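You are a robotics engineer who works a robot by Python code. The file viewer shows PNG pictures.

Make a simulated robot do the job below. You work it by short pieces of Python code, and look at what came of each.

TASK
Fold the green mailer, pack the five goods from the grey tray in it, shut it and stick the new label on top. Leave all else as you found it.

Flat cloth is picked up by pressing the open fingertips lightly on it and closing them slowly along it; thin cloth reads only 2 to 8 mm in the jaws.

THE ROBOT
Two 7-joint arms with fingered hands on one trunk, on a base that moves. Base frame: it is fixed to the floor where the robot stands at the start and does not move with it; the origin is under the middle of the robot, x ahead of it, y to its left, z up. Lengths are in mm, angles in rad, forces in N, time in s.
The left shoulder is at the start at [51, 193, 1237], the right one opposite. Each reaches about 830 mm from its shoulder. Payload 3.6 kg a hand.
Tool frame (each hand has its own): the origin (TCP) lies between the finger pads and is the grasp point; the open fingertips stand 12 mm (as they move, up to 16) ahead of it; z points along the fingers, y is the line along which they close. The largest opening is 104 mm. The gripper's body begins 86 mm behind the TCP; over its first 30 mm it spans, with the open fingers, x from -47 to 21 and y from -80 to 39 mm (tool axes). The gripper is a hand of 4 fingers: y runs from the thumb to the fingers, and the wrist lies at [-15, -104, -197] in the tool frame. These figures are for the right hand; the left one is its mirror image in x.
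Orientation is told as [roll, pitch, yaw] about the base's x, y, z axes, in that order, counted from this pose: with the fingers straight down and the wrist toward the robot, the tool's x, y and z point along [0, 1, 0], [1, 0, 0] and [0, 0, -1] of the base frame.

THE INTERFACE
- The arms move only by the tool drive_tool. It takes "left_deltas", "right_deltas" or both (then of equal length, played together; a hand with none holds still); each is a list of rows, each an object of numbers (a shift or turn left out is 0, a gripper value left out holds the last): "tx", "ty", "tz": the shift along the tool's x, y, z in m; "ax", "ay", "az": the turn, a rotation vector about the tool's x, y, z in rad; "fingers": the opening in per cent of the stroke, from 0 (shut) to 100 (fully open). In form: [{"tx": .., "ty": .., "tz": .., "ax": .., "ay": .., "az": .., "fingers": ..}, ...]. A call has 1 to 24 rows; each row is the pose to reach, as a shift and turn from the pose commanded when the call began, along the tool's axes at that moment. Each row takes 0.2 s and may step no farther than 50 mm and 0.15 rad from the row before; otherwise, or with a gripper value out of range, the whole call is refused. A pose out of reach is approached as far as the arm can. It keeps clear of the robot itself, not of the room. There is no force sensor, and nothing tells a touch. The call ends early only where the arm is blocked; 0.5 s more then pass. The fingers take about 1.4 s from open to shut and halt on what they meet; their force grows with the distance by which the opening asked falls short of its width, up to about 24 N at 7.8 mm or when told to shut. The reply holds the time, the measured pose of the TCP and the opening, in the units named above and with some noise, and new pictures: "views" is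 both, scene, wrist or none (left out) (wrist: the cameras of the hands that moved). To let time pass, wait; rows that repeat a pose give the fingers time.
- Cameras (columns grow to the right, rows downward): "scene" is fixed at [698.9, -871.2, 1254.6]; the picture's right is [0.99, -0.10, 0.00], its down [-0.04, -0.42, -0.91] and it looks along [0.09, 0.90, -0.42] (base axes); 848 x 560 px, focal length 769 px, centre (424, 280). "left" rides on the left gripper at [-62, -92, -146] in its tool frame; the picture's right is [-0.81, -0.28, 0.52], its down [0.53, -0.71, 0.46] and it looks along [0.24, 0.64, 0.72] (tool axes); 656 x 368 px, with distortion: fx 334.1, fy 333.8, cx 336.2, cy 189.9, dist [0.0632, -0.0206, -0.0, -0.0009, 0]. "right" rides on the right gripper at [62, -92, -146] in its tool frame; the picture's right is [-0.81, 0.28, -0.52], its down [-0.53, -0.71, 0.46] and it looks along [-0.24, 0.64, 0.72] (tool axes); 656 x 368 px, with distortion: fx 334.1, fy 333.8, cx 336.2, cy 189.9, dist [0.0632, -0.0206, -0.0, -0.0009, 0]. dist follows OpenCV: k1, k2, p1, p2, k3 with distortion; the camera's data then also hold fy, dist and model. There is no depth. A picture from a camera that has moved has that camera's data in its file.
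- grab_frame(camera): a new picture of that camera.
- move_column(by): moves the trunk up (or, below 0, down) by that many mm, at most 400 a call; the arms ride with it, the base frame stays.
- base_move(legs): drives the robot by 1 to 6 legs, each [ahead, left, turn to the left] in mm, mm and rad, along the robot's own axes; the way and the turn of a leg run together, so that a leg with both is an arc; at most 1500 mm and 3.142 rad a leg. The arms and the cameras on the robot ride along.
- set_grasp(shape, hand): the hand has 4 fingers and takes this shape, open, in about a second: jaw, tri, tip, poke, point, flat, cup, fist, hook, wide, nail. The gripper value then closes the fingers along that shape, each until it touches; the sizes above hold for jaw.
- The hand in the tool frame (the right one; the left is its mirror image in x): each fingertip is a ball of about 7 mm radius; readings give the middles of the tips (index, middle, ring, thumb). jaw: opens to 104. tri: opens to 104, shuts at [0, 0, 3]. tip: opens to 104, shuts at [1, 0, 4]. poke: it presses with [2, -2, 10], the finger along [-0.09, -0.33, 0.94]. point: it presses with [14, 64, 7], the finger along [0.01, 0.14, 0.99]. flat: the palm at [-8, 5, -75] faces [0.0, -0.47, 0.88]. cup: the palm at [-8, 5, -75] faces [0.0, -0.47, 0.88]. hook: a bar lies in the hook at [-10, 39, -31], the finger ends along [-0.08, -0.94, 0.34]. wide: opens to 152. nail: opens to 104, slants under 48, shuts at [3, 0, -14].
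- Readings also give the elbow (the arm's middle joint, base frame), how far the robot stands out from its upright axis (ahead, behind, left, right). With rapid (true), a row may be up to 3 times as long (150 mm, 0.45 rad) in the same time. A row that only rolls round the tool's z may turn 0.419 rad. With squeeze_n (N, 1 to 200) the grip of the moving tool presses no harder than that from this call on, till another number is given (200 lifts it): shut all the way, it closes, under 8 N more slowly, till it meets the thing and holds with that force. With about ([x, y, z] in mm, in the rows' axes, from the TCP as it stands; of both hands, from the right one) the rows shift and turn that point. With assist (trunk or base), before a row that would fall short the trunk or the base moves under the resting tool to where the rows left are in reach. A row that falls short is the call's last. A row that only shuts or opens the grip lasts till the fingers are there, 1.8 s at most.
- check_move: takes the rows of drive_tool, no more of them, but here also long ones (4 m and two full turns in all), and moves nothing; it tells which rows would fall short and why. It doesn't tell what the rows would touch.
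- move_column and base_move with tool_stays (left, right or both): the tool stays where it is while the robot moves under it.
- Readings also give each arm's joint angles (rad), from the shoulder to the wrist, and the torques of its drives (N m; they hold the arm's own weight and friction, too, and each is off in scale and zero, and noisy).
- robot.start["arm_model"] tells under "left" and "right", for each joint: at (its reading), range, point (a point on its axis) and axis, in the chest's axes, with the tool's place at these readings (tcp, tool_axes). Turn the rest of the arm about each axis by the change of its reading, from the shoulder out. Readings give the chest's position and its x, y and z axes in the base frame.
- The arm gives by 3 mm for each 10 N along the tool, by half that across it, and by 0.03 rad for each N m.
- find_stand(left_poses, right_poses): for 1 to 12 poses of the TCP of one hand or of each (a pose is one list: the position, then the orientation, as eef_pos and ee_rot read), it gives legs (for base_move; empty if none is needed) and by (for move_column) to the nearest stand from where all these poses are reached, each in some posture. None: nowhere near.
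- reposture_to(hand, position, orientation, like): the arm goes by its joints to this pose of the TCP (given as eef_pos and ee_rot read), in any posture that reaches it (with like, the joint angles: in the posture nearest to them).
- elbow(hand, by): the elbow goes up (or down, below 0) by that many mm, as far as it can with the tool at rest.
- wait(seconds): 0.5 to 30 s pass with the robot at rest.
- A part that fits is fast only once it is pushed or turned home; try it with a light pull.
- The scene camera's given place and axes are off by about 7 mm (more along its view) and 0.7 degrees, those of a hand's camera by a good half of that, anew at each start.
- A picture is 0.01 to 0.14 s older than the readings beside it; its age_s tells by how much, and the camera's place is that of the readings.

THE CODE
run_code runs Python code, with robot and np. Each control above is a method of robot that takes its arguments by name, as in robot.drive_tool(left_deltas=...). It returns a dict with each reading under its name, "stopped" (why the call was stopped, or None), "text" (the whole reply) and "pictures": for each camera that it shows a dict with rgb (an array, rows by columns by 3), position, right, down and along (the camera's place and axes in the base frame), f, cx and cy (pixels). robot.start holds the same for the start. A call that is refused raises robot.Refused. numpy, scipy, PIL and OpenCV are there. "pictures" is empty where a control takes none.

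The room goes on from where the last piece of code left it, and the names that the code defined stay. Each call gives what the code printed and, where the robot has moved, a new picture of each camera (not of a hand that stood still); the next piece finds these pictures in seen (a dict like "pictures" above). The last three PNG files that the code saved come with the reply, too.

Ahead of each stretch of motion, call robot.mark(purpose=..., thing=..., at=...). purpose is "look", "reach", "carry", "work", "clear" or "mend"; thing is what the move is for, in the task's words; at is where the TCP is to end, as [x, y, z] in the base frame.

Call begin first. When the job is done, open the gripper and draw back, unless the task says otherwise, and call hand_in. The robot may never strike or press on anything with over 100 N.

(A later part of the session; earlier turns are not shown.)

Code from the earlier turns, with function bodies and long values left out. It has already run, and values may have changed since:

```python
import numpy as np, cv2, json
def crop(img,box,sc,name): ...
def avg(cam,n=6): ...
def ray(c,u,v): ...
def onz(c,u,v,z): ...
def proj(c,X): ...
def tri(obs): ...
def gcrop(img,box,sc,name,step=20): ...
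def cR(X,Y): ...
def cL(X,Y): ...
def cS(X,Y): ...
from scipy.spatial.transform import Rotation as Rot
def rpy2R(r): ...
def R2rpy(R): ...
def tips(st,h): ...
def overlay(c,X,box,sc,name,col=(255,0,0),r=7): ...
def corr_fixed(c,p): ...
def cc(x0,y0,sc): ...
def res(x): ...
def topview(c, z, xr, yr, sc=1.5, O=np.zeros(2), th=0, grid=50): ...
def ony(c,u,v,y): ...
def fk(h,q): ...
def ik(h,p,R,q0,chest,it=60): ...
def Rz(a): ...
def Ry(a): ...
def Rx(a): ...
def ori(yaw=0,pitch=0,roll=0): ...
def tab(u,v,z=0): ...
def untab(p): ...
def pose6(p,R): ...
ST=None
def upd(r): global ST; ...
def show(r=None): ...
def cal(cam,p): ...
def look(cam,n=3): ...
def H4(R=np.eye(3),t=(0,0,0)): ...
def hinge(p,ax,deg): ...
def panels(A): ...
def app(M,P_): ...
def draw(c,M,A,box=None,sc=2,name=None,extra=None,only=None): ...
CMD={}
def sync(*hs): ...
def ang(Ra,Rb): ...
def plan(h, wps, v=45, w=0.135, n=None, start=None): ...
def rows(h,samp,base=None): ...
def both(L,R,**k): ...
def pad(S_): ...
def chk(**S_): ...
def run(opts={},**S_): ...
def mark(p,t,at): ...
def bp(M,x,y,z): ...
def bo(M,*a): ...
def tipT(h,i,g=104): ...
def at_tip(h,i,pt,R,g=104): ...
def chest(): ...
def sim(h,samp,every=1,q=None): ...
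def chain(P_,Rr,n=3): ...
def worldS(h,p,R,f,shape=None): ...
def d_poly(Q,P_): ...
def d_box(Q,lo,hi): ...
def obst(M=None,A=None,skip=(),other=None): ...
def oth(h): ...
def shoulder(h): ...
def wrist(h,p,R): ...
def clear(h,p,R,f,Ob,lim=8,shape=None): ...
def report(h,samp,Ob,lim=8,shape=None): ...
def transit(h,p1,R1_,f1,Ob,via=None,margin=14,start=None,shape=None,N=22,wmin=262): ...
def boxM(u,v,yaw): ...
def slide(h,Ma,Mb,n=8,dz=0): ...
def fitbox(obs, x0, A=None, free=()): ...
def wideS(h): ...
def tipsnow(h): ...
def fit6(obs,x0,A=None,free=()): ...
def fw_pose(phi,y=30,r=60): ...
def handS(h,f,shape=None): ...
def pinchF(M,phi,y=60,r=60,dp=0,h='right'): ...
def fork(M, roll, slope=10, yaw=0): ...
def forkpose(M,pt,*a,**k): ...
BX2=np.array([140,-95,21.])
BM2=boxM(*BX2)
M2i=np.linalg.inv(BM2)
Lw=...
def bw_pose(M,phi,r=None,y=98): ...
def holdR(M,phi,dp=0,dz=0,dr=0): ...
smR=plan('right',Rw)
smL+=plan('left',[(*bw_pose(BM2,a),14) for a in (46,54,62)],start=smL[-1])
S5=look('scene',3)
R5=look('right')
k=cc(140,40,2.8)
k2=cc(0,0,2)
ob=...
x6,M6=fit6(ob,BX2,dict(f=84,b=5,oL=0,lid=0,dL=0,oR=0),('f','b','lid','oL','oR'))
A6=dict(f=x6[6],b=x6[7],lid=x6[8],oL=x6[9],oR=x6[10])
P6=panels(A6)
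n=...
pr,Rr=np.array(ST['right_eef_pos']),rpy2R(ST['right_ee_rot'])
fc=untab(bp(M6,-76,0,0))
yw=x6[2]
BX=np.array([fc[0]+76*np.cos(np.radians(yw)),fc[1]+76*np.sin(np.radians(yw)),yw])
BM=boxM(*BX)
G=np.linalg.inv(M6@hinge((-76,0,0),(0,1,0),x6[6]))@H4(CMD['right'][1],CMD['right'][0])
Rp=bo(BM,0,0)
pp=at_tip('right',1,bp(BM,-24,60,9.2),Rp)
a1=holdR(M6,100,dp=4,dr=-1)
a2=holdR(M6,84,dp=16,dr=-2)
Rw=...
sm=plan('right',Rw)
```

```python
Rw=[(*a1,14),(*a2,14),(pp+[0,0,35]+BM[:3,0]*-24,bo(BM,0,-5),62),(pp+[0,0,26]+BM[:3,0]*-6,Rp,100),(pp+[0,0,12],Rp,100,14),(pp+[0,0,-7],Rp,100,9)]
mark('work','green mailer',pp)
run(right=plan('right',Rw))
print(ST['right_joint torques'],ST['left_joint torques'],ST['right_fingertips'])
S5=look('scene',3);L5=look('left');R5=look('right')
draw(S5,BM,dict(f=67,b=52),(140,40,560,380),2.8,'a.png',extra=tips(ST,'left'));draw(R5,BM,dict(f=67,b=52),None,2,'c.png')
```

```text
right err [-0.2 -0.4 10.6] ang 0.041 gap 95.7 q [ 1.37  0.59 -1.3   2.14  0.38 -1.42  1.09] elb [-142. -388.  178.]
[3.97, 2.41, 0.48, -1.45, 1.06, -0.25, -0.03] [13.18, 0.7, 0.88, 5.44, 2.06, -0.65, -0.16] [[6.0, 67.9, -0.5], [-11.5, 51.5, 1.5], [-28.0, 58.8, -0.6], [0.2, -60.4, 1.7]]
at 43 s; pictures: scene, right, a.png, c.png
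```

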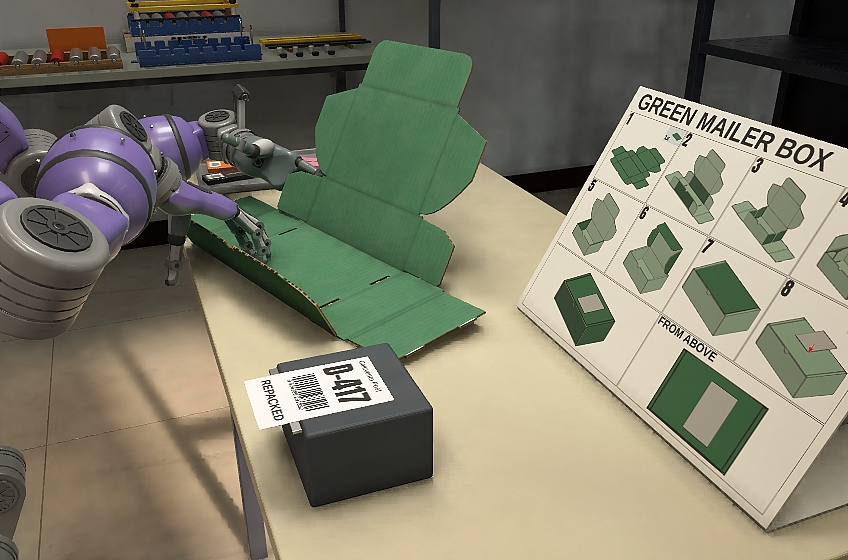

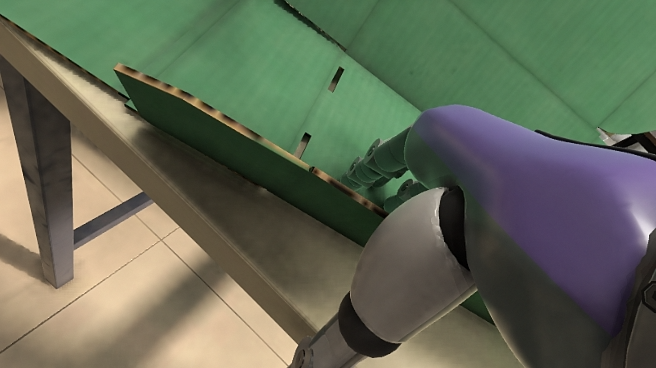

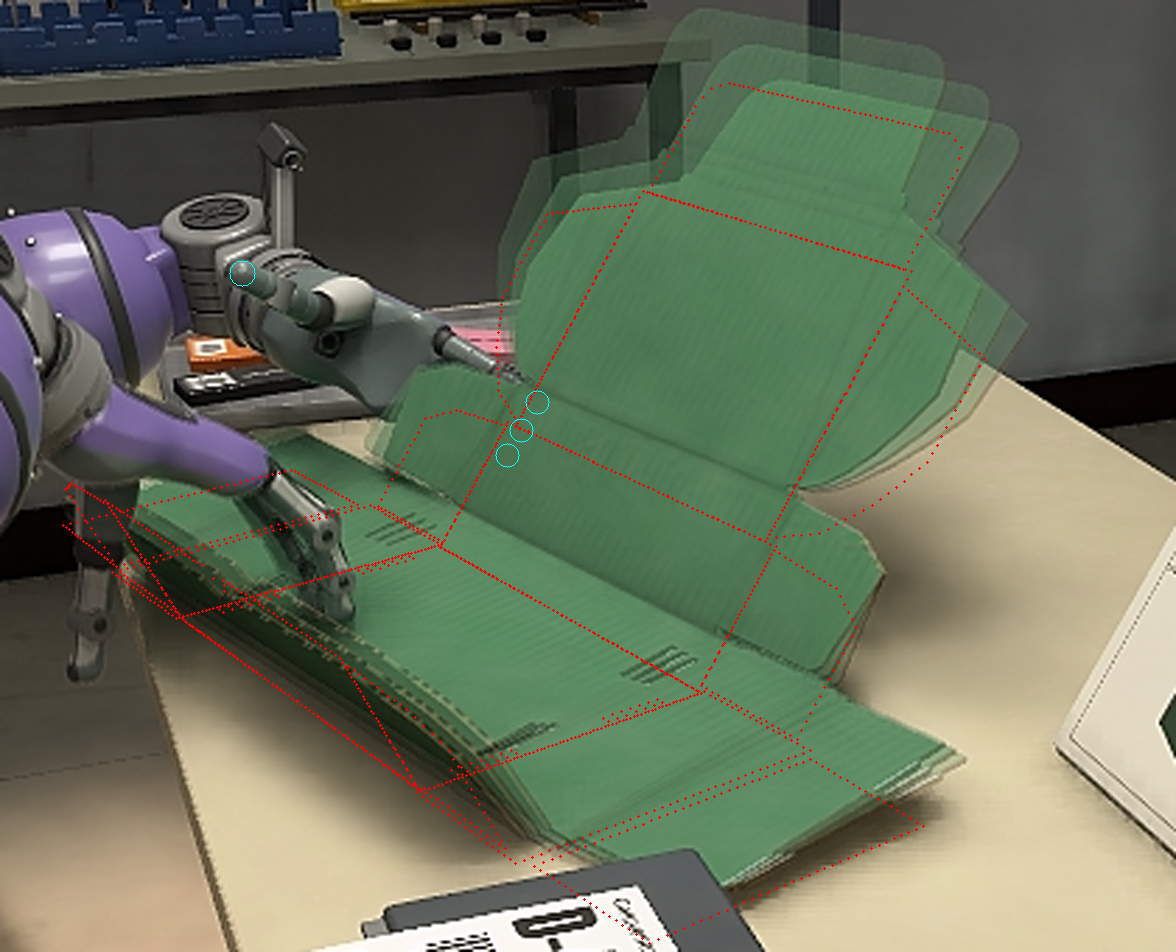

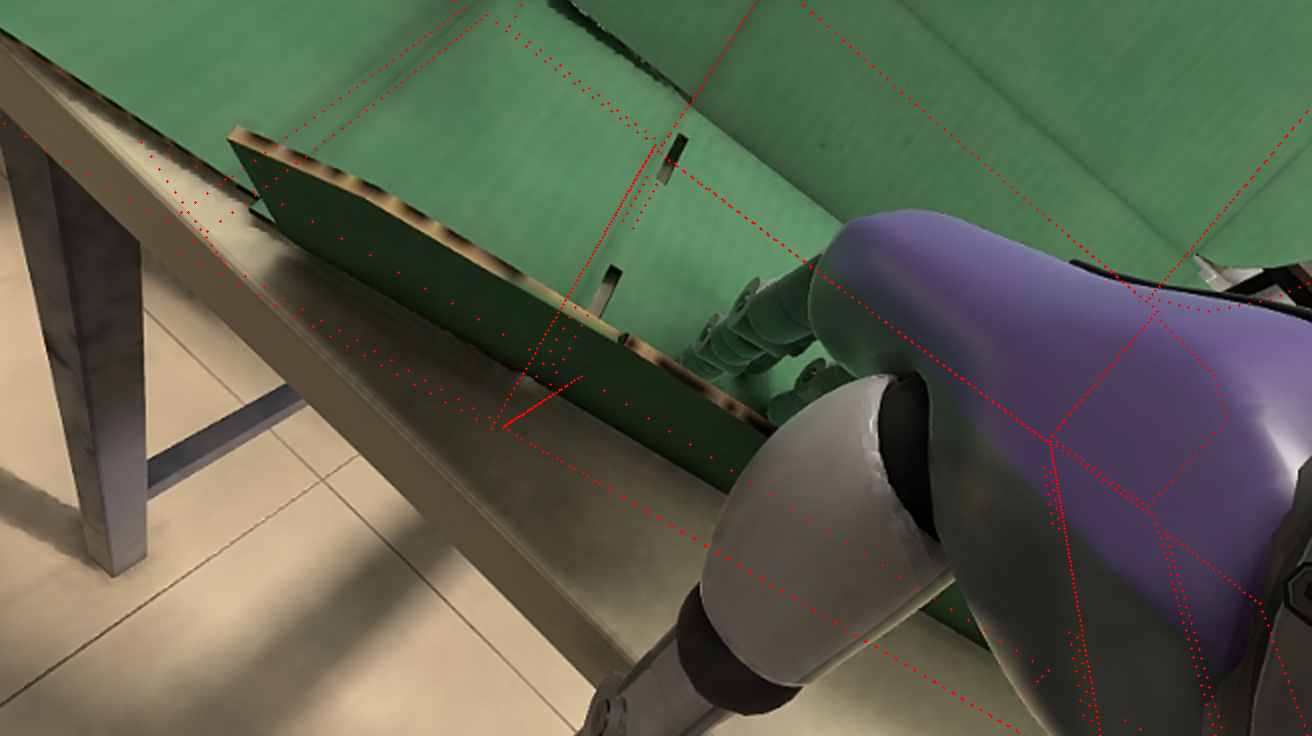

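```python
a0=robot.grab_frame(camera='scene')['pictures']['scene']['rgb'].astype(float)
S5=look('scene',2);L5=look('left',2);R5=look('right',2)
print((np.abs(S5['rgb']-a0).mean(2)>40).sum())
draw(S5,None,{},(140,20,560,380),2.8,'a.png',extra=tips(ST,'left'));draw(R5,None,{},None,2,'b.png');draw(L5,None,{},None,2,'c.png',extra=tips(ST,'left'))
```

```text
0
at 43 s; pictures: a.png, b.png, c.png
```

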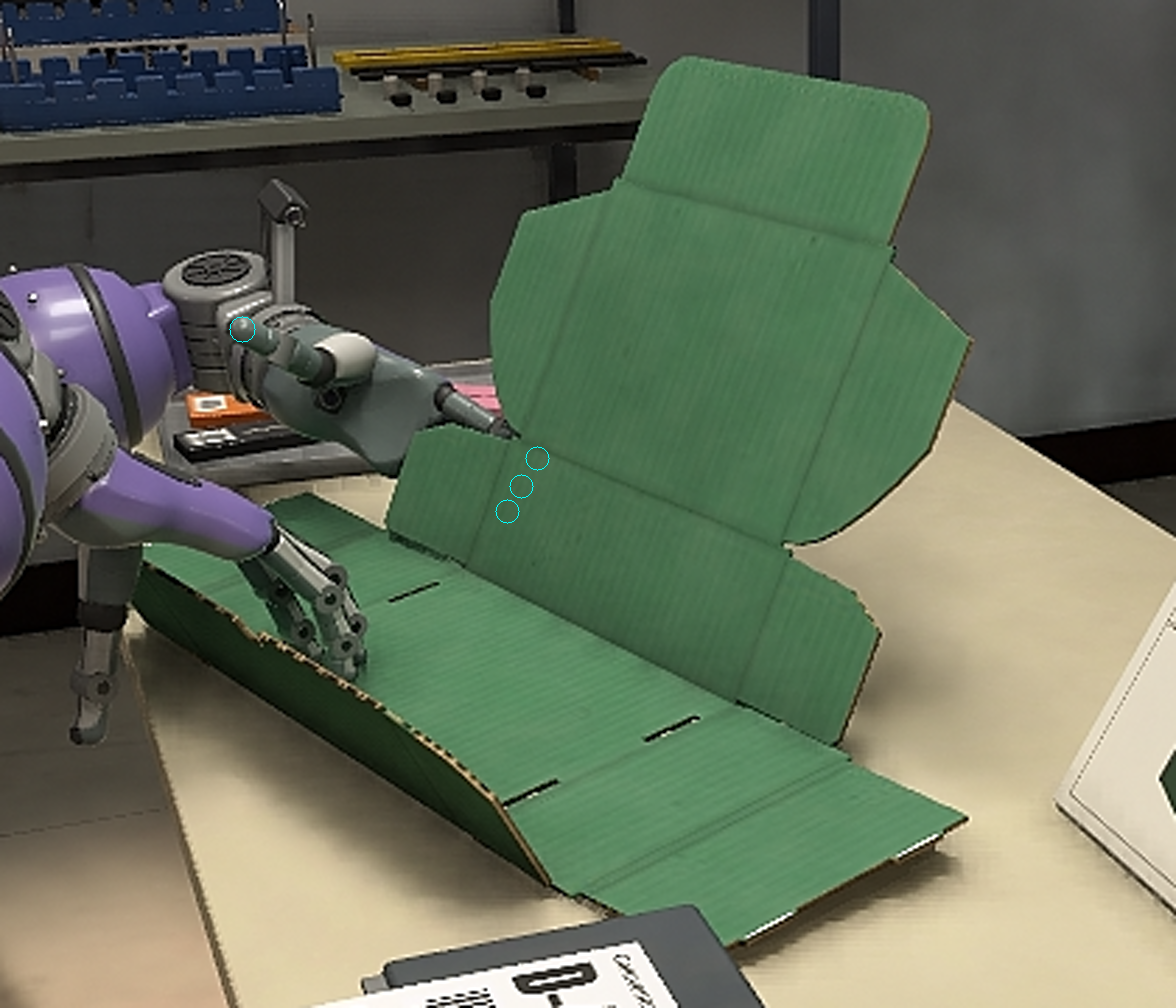

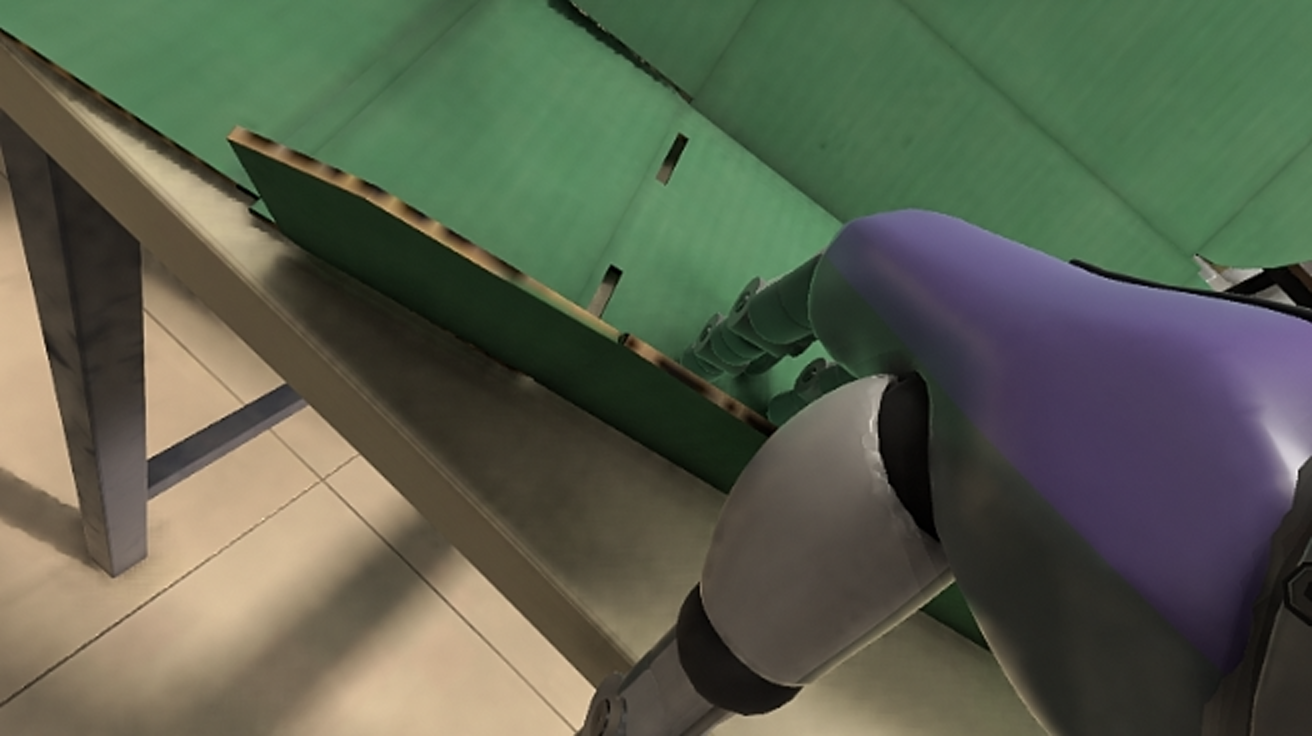

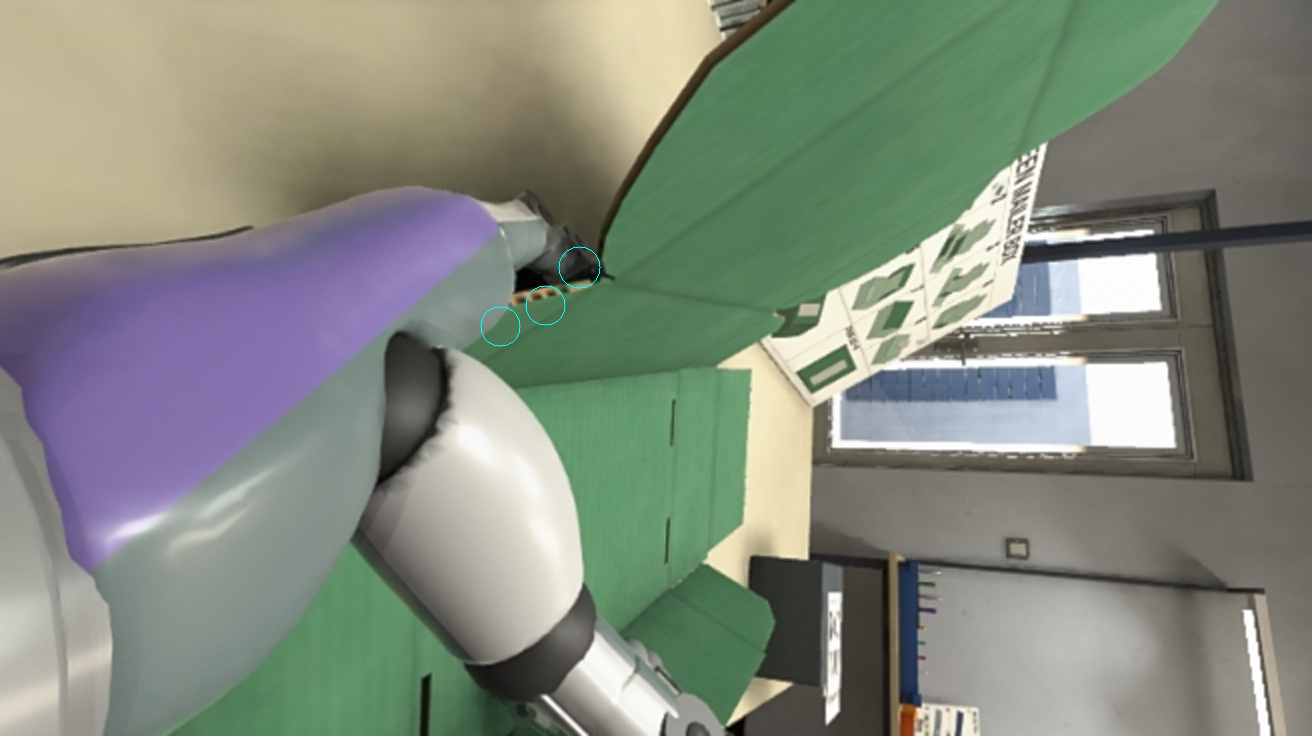

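```python
k=cc(140,20,2.8);k2=cc(0,0,2)
ob=[(S5,k(738,702),None,(78,-119,1)),(S5,k(463,566),None,(78,119,1)),(S5,k(784,544),'dR',0),(S5,k(521,438),'dL',0),(S5,k(890,246),'lid',1),(S5,k(969,342),'dR',4),(S5,k(523,213),'dL',4),(R5,k2(693,102),None,(78,119,1)),(R5,k2(234,132),'fL',2),(R5,k2(624,338),'f',2),(R5,k2(249,208),'oL',3),(S5,k(498,802),'fR',2),(S5,k(850,759),'oR',2),(S5,k(967,818),'iR',2),(S5,k(880,632),'bR',2),(S5,k(412,435),'bL',2),(S5,k(308,493),'iL',2)]
x6,M6=fit6(ob,BX,dict(f=67,b=65,oL=0,lid=0,bL=0,oR=0,iR=0),('f','b','lid','bL','oR','iR'))
A6=dict(zip(('f','b','lid','bL','oR','iR'),x6[6:]));M6i=np.linalg.inv(M6)
print('L',app(M6i,tips(ST,'left')).round().tolist(),'R',app(M6i,tips(ST,'right')).round().tolist())
print(tipsnow('right').round())
```

```text
[ 1.501e+02 -9.640e+01  1.880e+01  7.900e+00 -5.400e+00  1.000e-01
  6.770e+01  5.830e+01 -7.000e-01  1.220e+01  1.400e+00  3.300e+00] res [ 1.1  0.9  2.3  0.1 -0.8  0.   0.6 -0.9 -0.6  1.9  0.8 -0.3 -0.7 -1.1
 -0.8 -2.  -1.2 -3.1 -0.   1.6  1.1  4.1 -0.1 -0.6  0.5 -0.   0.6 -0.1
  0.1  0.6  0.5 -1.8  2.   1.4]
L [[125.0, 109.0, 52.0], [112.0, 109.0, 40.0], [104.0, 115.0, 26.0], [11.0, 200.0, 139.0]] R [[-34.0, 80.0, 15.0], [-51.0, 62.0, 14.0], [-44.0, 46.0, 16.0], [-162.0, 76.0, 20.0]]
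[[  4.  59.   4.]
 [-12.  73.   2.]
 [-30.  59.   1.]
 [ -1. -60.   3.]]
at 43 s; pictures: scene
```

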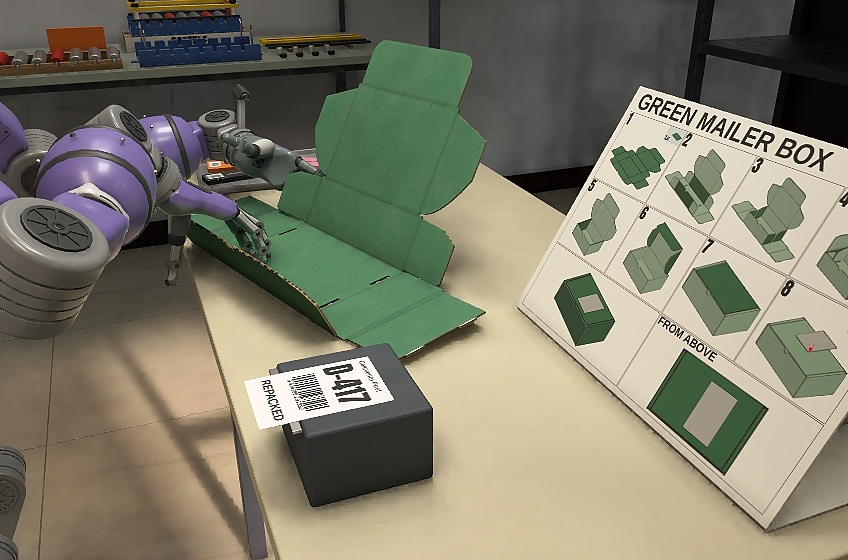

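```python
BX=np.array([150.5,-96.3,18.8]);BM=boxM(*BX)
pr,Rr=np.array(ST['right_eef_pos']),rpy2R(ST['right_ee_rot'])
for b in (130,135,140,145): print(b,clear('right',pr,Rr,100,obst(BM,dict(f=67,b=b),skip=('base','table')),15))
for b in (75,90,110,130,142): print(b,clear('left',*bw_pose(BM,b,y=96,r=60),obst(BM,dict(f=67,b=b),other=worldS('right',pr,Rr,100)),15))
Lw=[(*bw_pose(BM,a,y=np.interp(a,[66,84],[104,96]),r=60),13) for a in range(68,142,8)]
sm=plan('left',Lw);chk(left=sm)
```

```text
130 W292 
135 W292 
140 W292 lid:palm 5, tuck:wr2 2
145 W292 lid:palm -12, tuck:wr1 -17, dL:palm 10
75 W536 b:f2_9 0, lid:f0_9 4, bL:palm -9, dL:f0_8 9
90 W527 b:f2_9 0, lid:f0_9 5, bL:palm -5, dL:f0_8 11
110 W509 b:f2_9 0, lid:f0_9 14, bL:palm -0
130 W489 b:f2_9 0, bL:palm 6
142 W479 b:f2_9 0, bL:f2_8 6, dL:th_4 14
8 rows: every row is in reach
left fingertips at the last pose, as now bent (base frame): [[615.0, 206.0, 870.0], [617.0, 210.0, 853.0], [617.0, 217.0, 839.0], [454.0, 226.0, 882.0]]
at 43 s; pictures: scene
```

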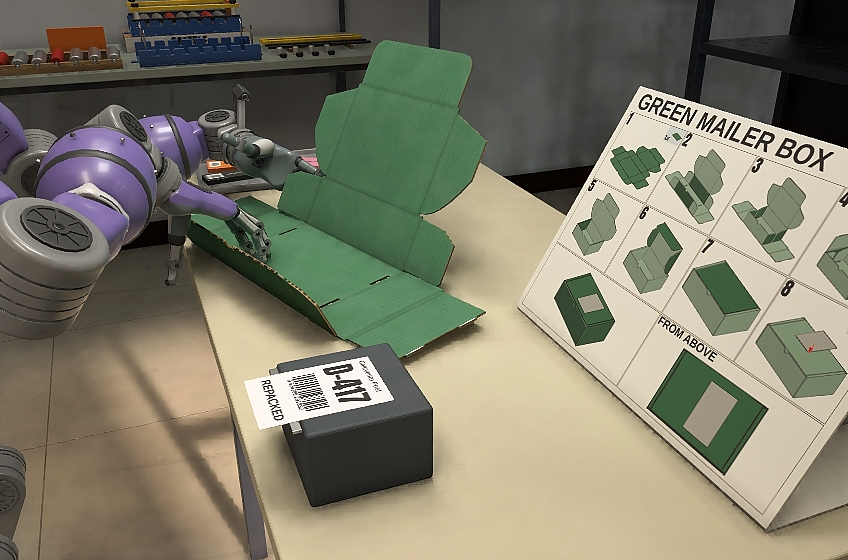

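```python
mark('work','green mailer',sm[-1][0])
run(left=sm)
print(ST['right_joint torques'],ST['left_joint torques'],ST['right_fingertips'],ST['right_eef_pos'],CMD['right'][0])
S5=look('scene',2);L5=look('left',2);R5=look('right',2)
draw(S5,BM,dict(f=67,b=140),(100,40,520,380),2.8,'a.png',extra=tips(ST,'left'));draw(L5,BM,dict(f=67,b=140),None,2,'c.png',extra=tips(ST,'left'))
```

```text
left err [ 0.3  0.3 -0.4] ang 0.016 gap 151.7 q [ 0.84  0.27 -0.01  1.47  1.54 -1.38  0.22] elb [-228.  232.   77.]
[4.5, 0.53, 1.09, 3.87, 2.0, 0.22, -0.06] [9.04, 1.45, -0.41, 3.61, 0.88, -1.02, 0.01] [[5.8, 57.1, 3.3], [-10.7, 55.4, 4.1], [-28.0, 58.8, -0.6], [0.2, -60.4, 1.7]] [512.1, 109.6, 813.2] [508.36831658 110.29902286 807.13100428]
at 45 s; pictures: scene, left, a.png, c.png
```

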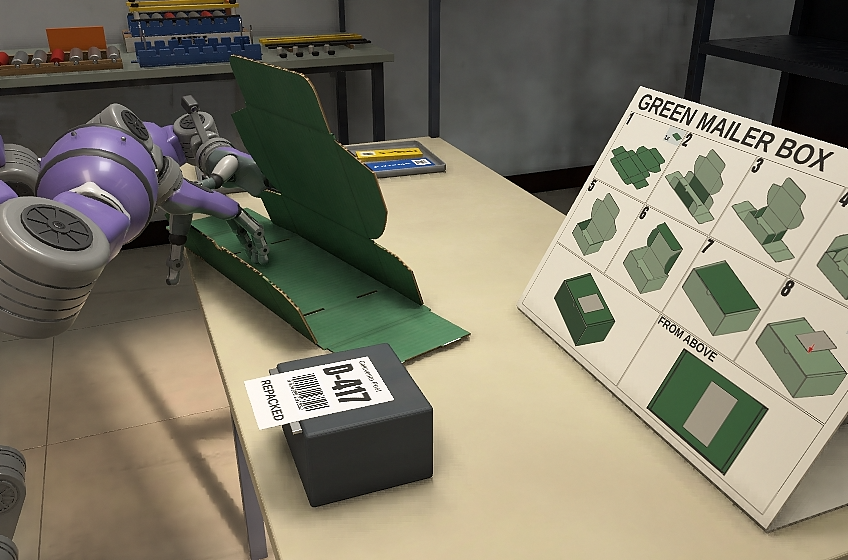

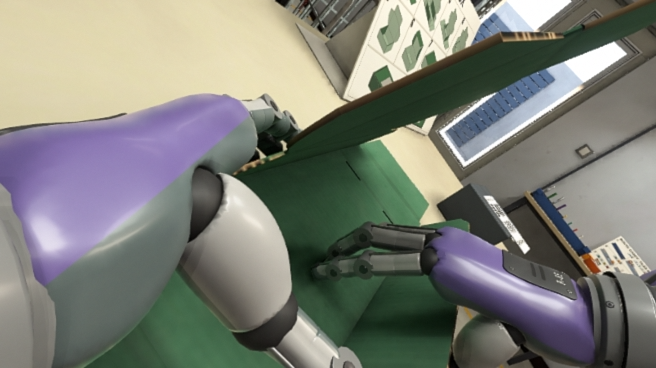

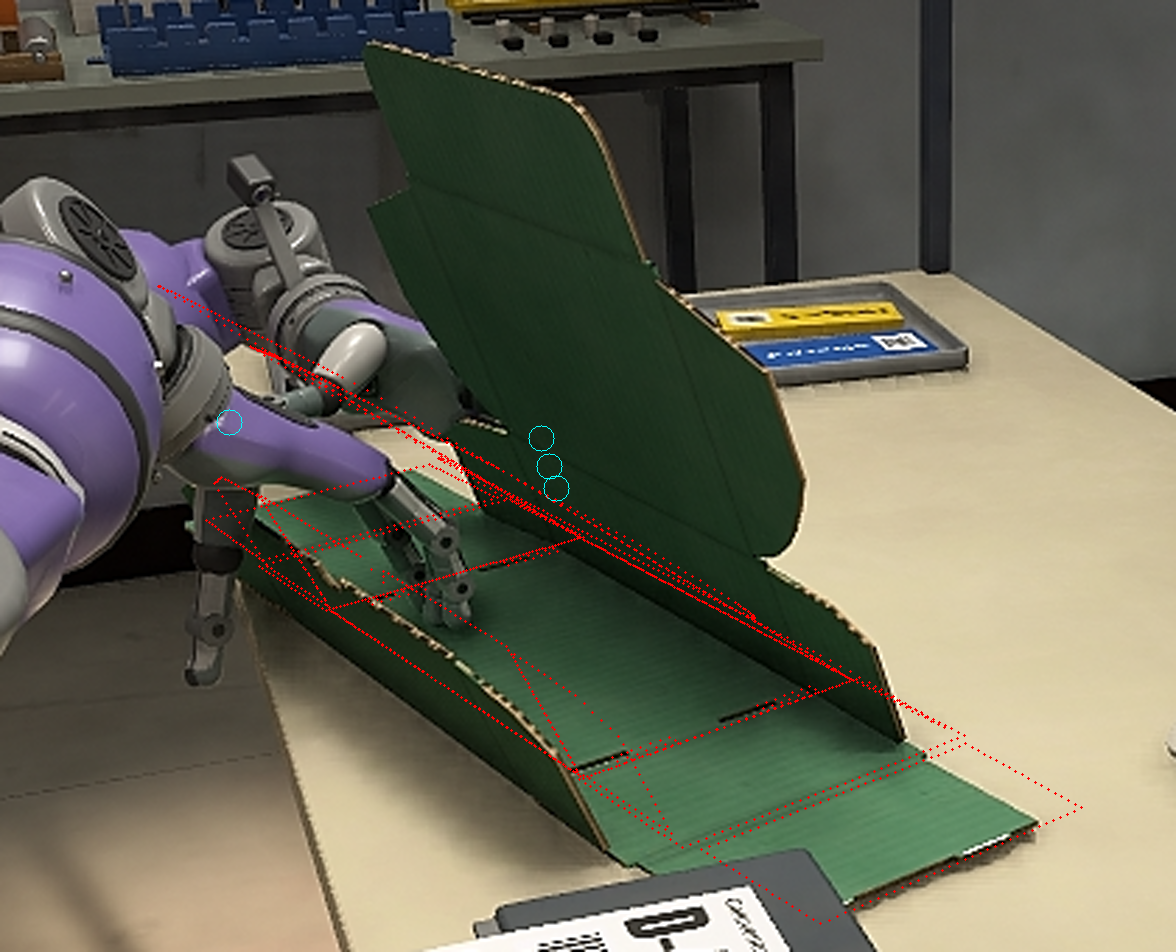

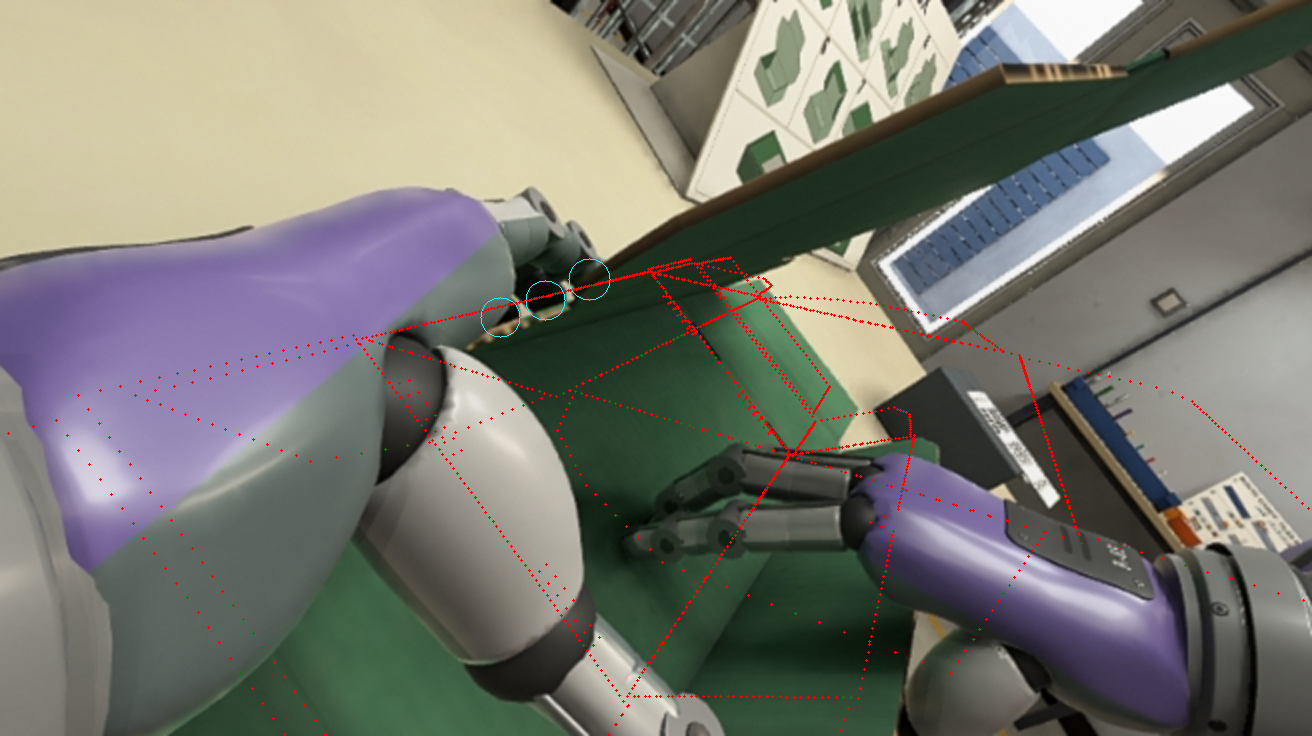

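```python
k=cc(100,40,2.8);k2=cc(0,0,2)
ob=[(S5,k(652,265),'lid',1),(S5,k(768,375),'dR',4),(S5,k(369,208),'dL',4),(S5,k(752,556),'dR',0),(S5,k(875,648),'bR',2),(S5,k(904,740),'bR',1),(S5,k(1038,822),'iR',2),(S5,k(574,772),'fR',2),(S5,k(608,847),'fR',1),(S5,k(627,865),'oR',0+3),(S5,k(748,711),None,(40.5,-114,1)),(S5,k(603,760),None,(-40.5,-114,1)),(S5,k(414,472),'iL',2),(L5,k2(1003,68),'dL',4),(S5,k(520,706),'f',6)]
x6=fitbox(ob,BX,dict(f=67,b=108,lid=0,iR=3),('f','b','lid','iR'))
BX=x6[:3];BM=boxM(*BX);AA=dict(zip(('f','b','lid','iR'),x6[3:]));Mi=np.linalg.inv(BM)
print('L',app(Mi,tips(ST,'left')).round().tolist(),'R',app(Mi,tips(ST,'right')).round().tolist())
draw(S5,BM,AA,(100,40,520,380),2.8,'a.png')
```

```text
[ 131.8 -107.4   17.    73.5  109.5   -2.3    5. ] res [  3.2   2.8   3.4  -0.5   1.6   0.1   1.6   0.9   0.5   0.9   2.4   2.9
   1.2  -0.    0.8  -8.4   4.2   3.2   0.9   2.5   1.2   1.4  -0.9   2.3
   0.8   0.    0.3   1.3 -16.8 -19.3]
L [[60.0, 101.0, 73.0], [64.0, 104.0, 56.0], [70.0, 108.0, 40.0], [-66.0, 205.0, 81.0]] R [[-25.0, 80.0, 11.0], [-26.0, 64.0, 10.0], [-23.0, 47.0, 15.0], [-142.0, 74.0, 9.0]]
at 45 s; pictures: a.png
```

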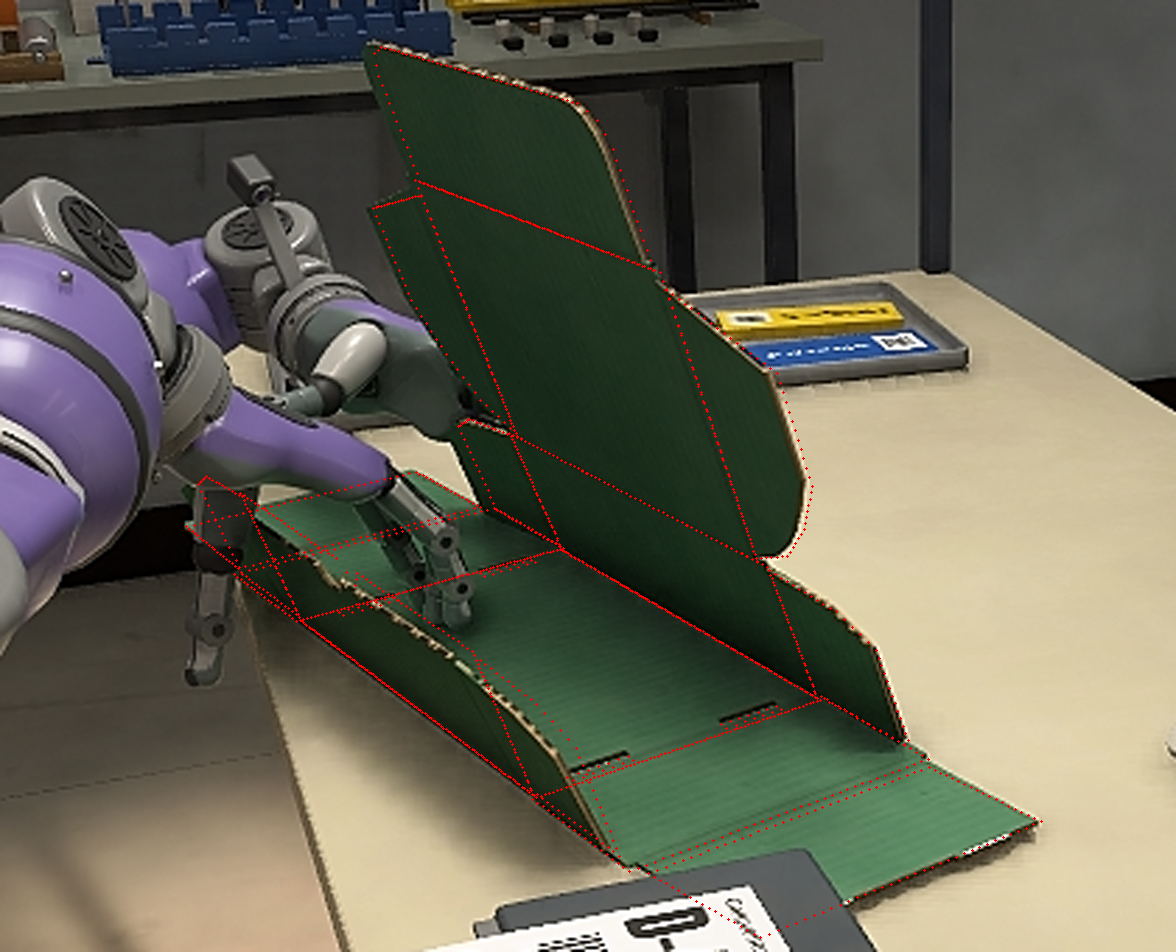

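```python
x6=fitbox(ob[:-1],BX,dict(f=67,b=108,lid=0,iR=3),('f','b','lid','iR'))
BX=x6[:3];BM=boxM(*BX);AA=dict(zip(('f','b','lid','iR'),x6[3:]));Mi=np.linalg.inv(BM)
print(app(Mi,CMD['right'][0]).round())
yR=72
def th_at(x,z,pitch,f): R=bo(BM,0,pitch);return at_tip('right',3,bp(BM,x,yR,z),R,f*1.04),R,f
Rw=[(*th_at(-128,14,4,85),14),(*th_at(-93,12.5,4,42),14),(*th_at(-93,13,-8,24),14),(*th_at(-96,13,-25,6),14)]
pB,RB=pinchF(BM,46,y=yR,r=29,dp=-4);Rw+=[(pB,RB,0,14)]
smR=plan('right',Rw,w=0.11);chk(right=smR)
report('right',smR,obst(BM,dict(f=67,b=109),skip=('f',)))
for b in (140,148,152,156): print(b,clear('right',pB,RB,0,obst(BM,dict(f=46,b=b),skip=('f',)),15),'|',clear('left',*bw_pose(BM,b,y=96,r=61),obst(BM,dict(f=46,b=b),other=worldS('right',pB,RB,0)),15))
```

```text
[ 131.8 -103.    17.1   66.3  109.8   -2.3    3.1] res [ 1.3  2.4  1.5 -1.2  0.1 -0.2  0.4 -0.2 -0.8 -0.5  1.3  1.3 -0.   0.
 -5.1 -6.2  3.4  1.5  0.3  0.5  0.3 -0.1 -1.5  0.7  0.  -0.7 -0.1  0.5]
[[-86.  73.   6.]]
12 rows: every row is in reach
right fingertips at the last pose, as now bent (base frame): [[532.0, 130.0, 862.0], [541.0, 115.0, 860.0], [549.0, 101.0, 865.0], [468.0, 82.0, 775.0]]
   1 [ 38. -57.  14.] W323 table:f1_9 -0, base:f1_9 -3
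   2 [ 42. -55.  14.] W327 table:f1_9 0, base:f1_9 -2
   3 [ 47. -54.  14.] W332 table:f1_9 1, base:f1_9 -2
   4 [ 48. -53.  15.] W325 table:f1_9 3, base:f1_9 1
   5 [ 43. -55.  18.] W300 table:th_9 6, base:f1_9 6
   6 [ 38. -56.  20.] W279 table:th_9 6
   7 [ 33. -58.  20.] W266 table:th_9 6
   8 [ 29. -59.  21.] W259 table:th_9 6
   9 [ 26. -60.  21.] W261 table:th_9 6
   10 [ 23. -61.  22.] W270 table:th_9 6
   11 [ 21. -62.  22.] W285 table:th_9 6
   12 [ 19. -62.  22.] W305 table:th_9 7
140 W305 table:th_9 7 | W472 b:f2_9 0, bL:f2_8 6, dL:th_4 15
148 W305 table:th_9 7 | W466 b:f2_9 0, bL:f2_8 6, dL:th_5 12
152 W305 table:th_9 7, lid:f1_0 5, tuck:palm 2 | W464 b:f2_9 0, bL:f2_8 6, dL:th_6 11
156 W305 table:th_9 7, lid:f1_0 -9, tuck:palm -15, dL:f0_1 14 | W463 b:f2_9 0, bL:f2_8 6, dL:th_6 11
at 45 s; pictures: scene
```

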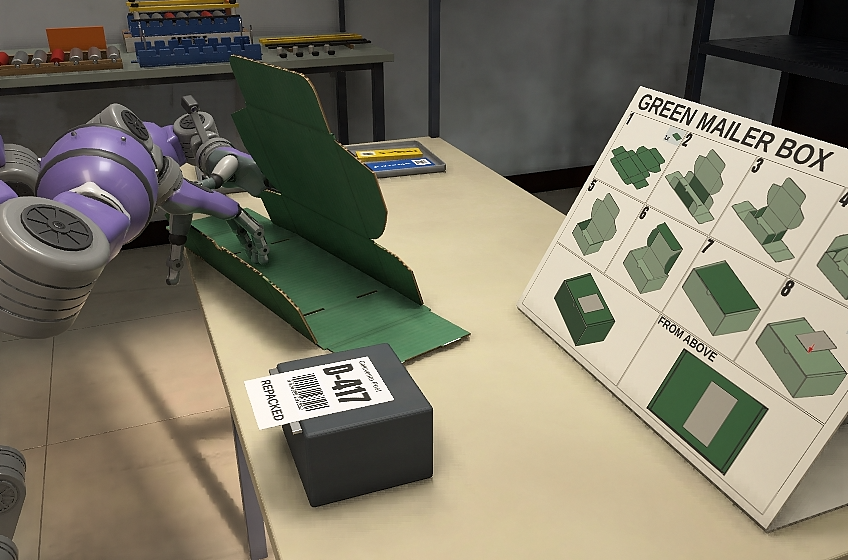

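```python
mark('work','green mailer',pB)
run(right=smR)
S4=look('scene',1);draw(S4,BM,dict(f=46,b=108),(100,40,520,380),2.8,'b.png')
sm=plan('left',[(*bw_pose(BM,a,y=96,r=61),12) for a in range(116,154,6)])
run(left=sm)
print(ST['right_joint torques'],ST['left_joint torques'],ST['right_fingertips'])
S5=look('scene',2);L5=look('left',2)
draw(S5,BM,dict(f=46,b=152),(100,40,520,380),2.8,'a.png',extra=tips(ST,'left'));draw(L5,BM,dict(f=46,b=152),None,2,'c.png',extra=tips(ST,'left'))
```

```text
right err [-3.3 -3.4 -1. ] ang 0.009 gap 34.9 q [ 0.97  0.73 -1.47  2.16 -0.98 -1.13  1.62] elb [-239. -421.  130.]
left err [-1.7  0.  -1.7] ang 0.002 gap 151.7 q [ 0.77  0.28 -0.03  1.56  1.53 -1.39  0.22] elb [-247.  234.   66.]
[7.83, 1.66, 7.32, 8.18, -2.16, -0.22, 0.04] [9.34, 2.47, 1.06, 3.91, 0.93, -0.31, -0.08] [[6.1, 15.7, 2.2], [-10.5, 16.6, 2.6], [-27.3, 15.7, 1.2], [-0.5, -35.3, 3.4]]
at 51 s; pictures: scene, right, left, b.png, a.png, c.png
```

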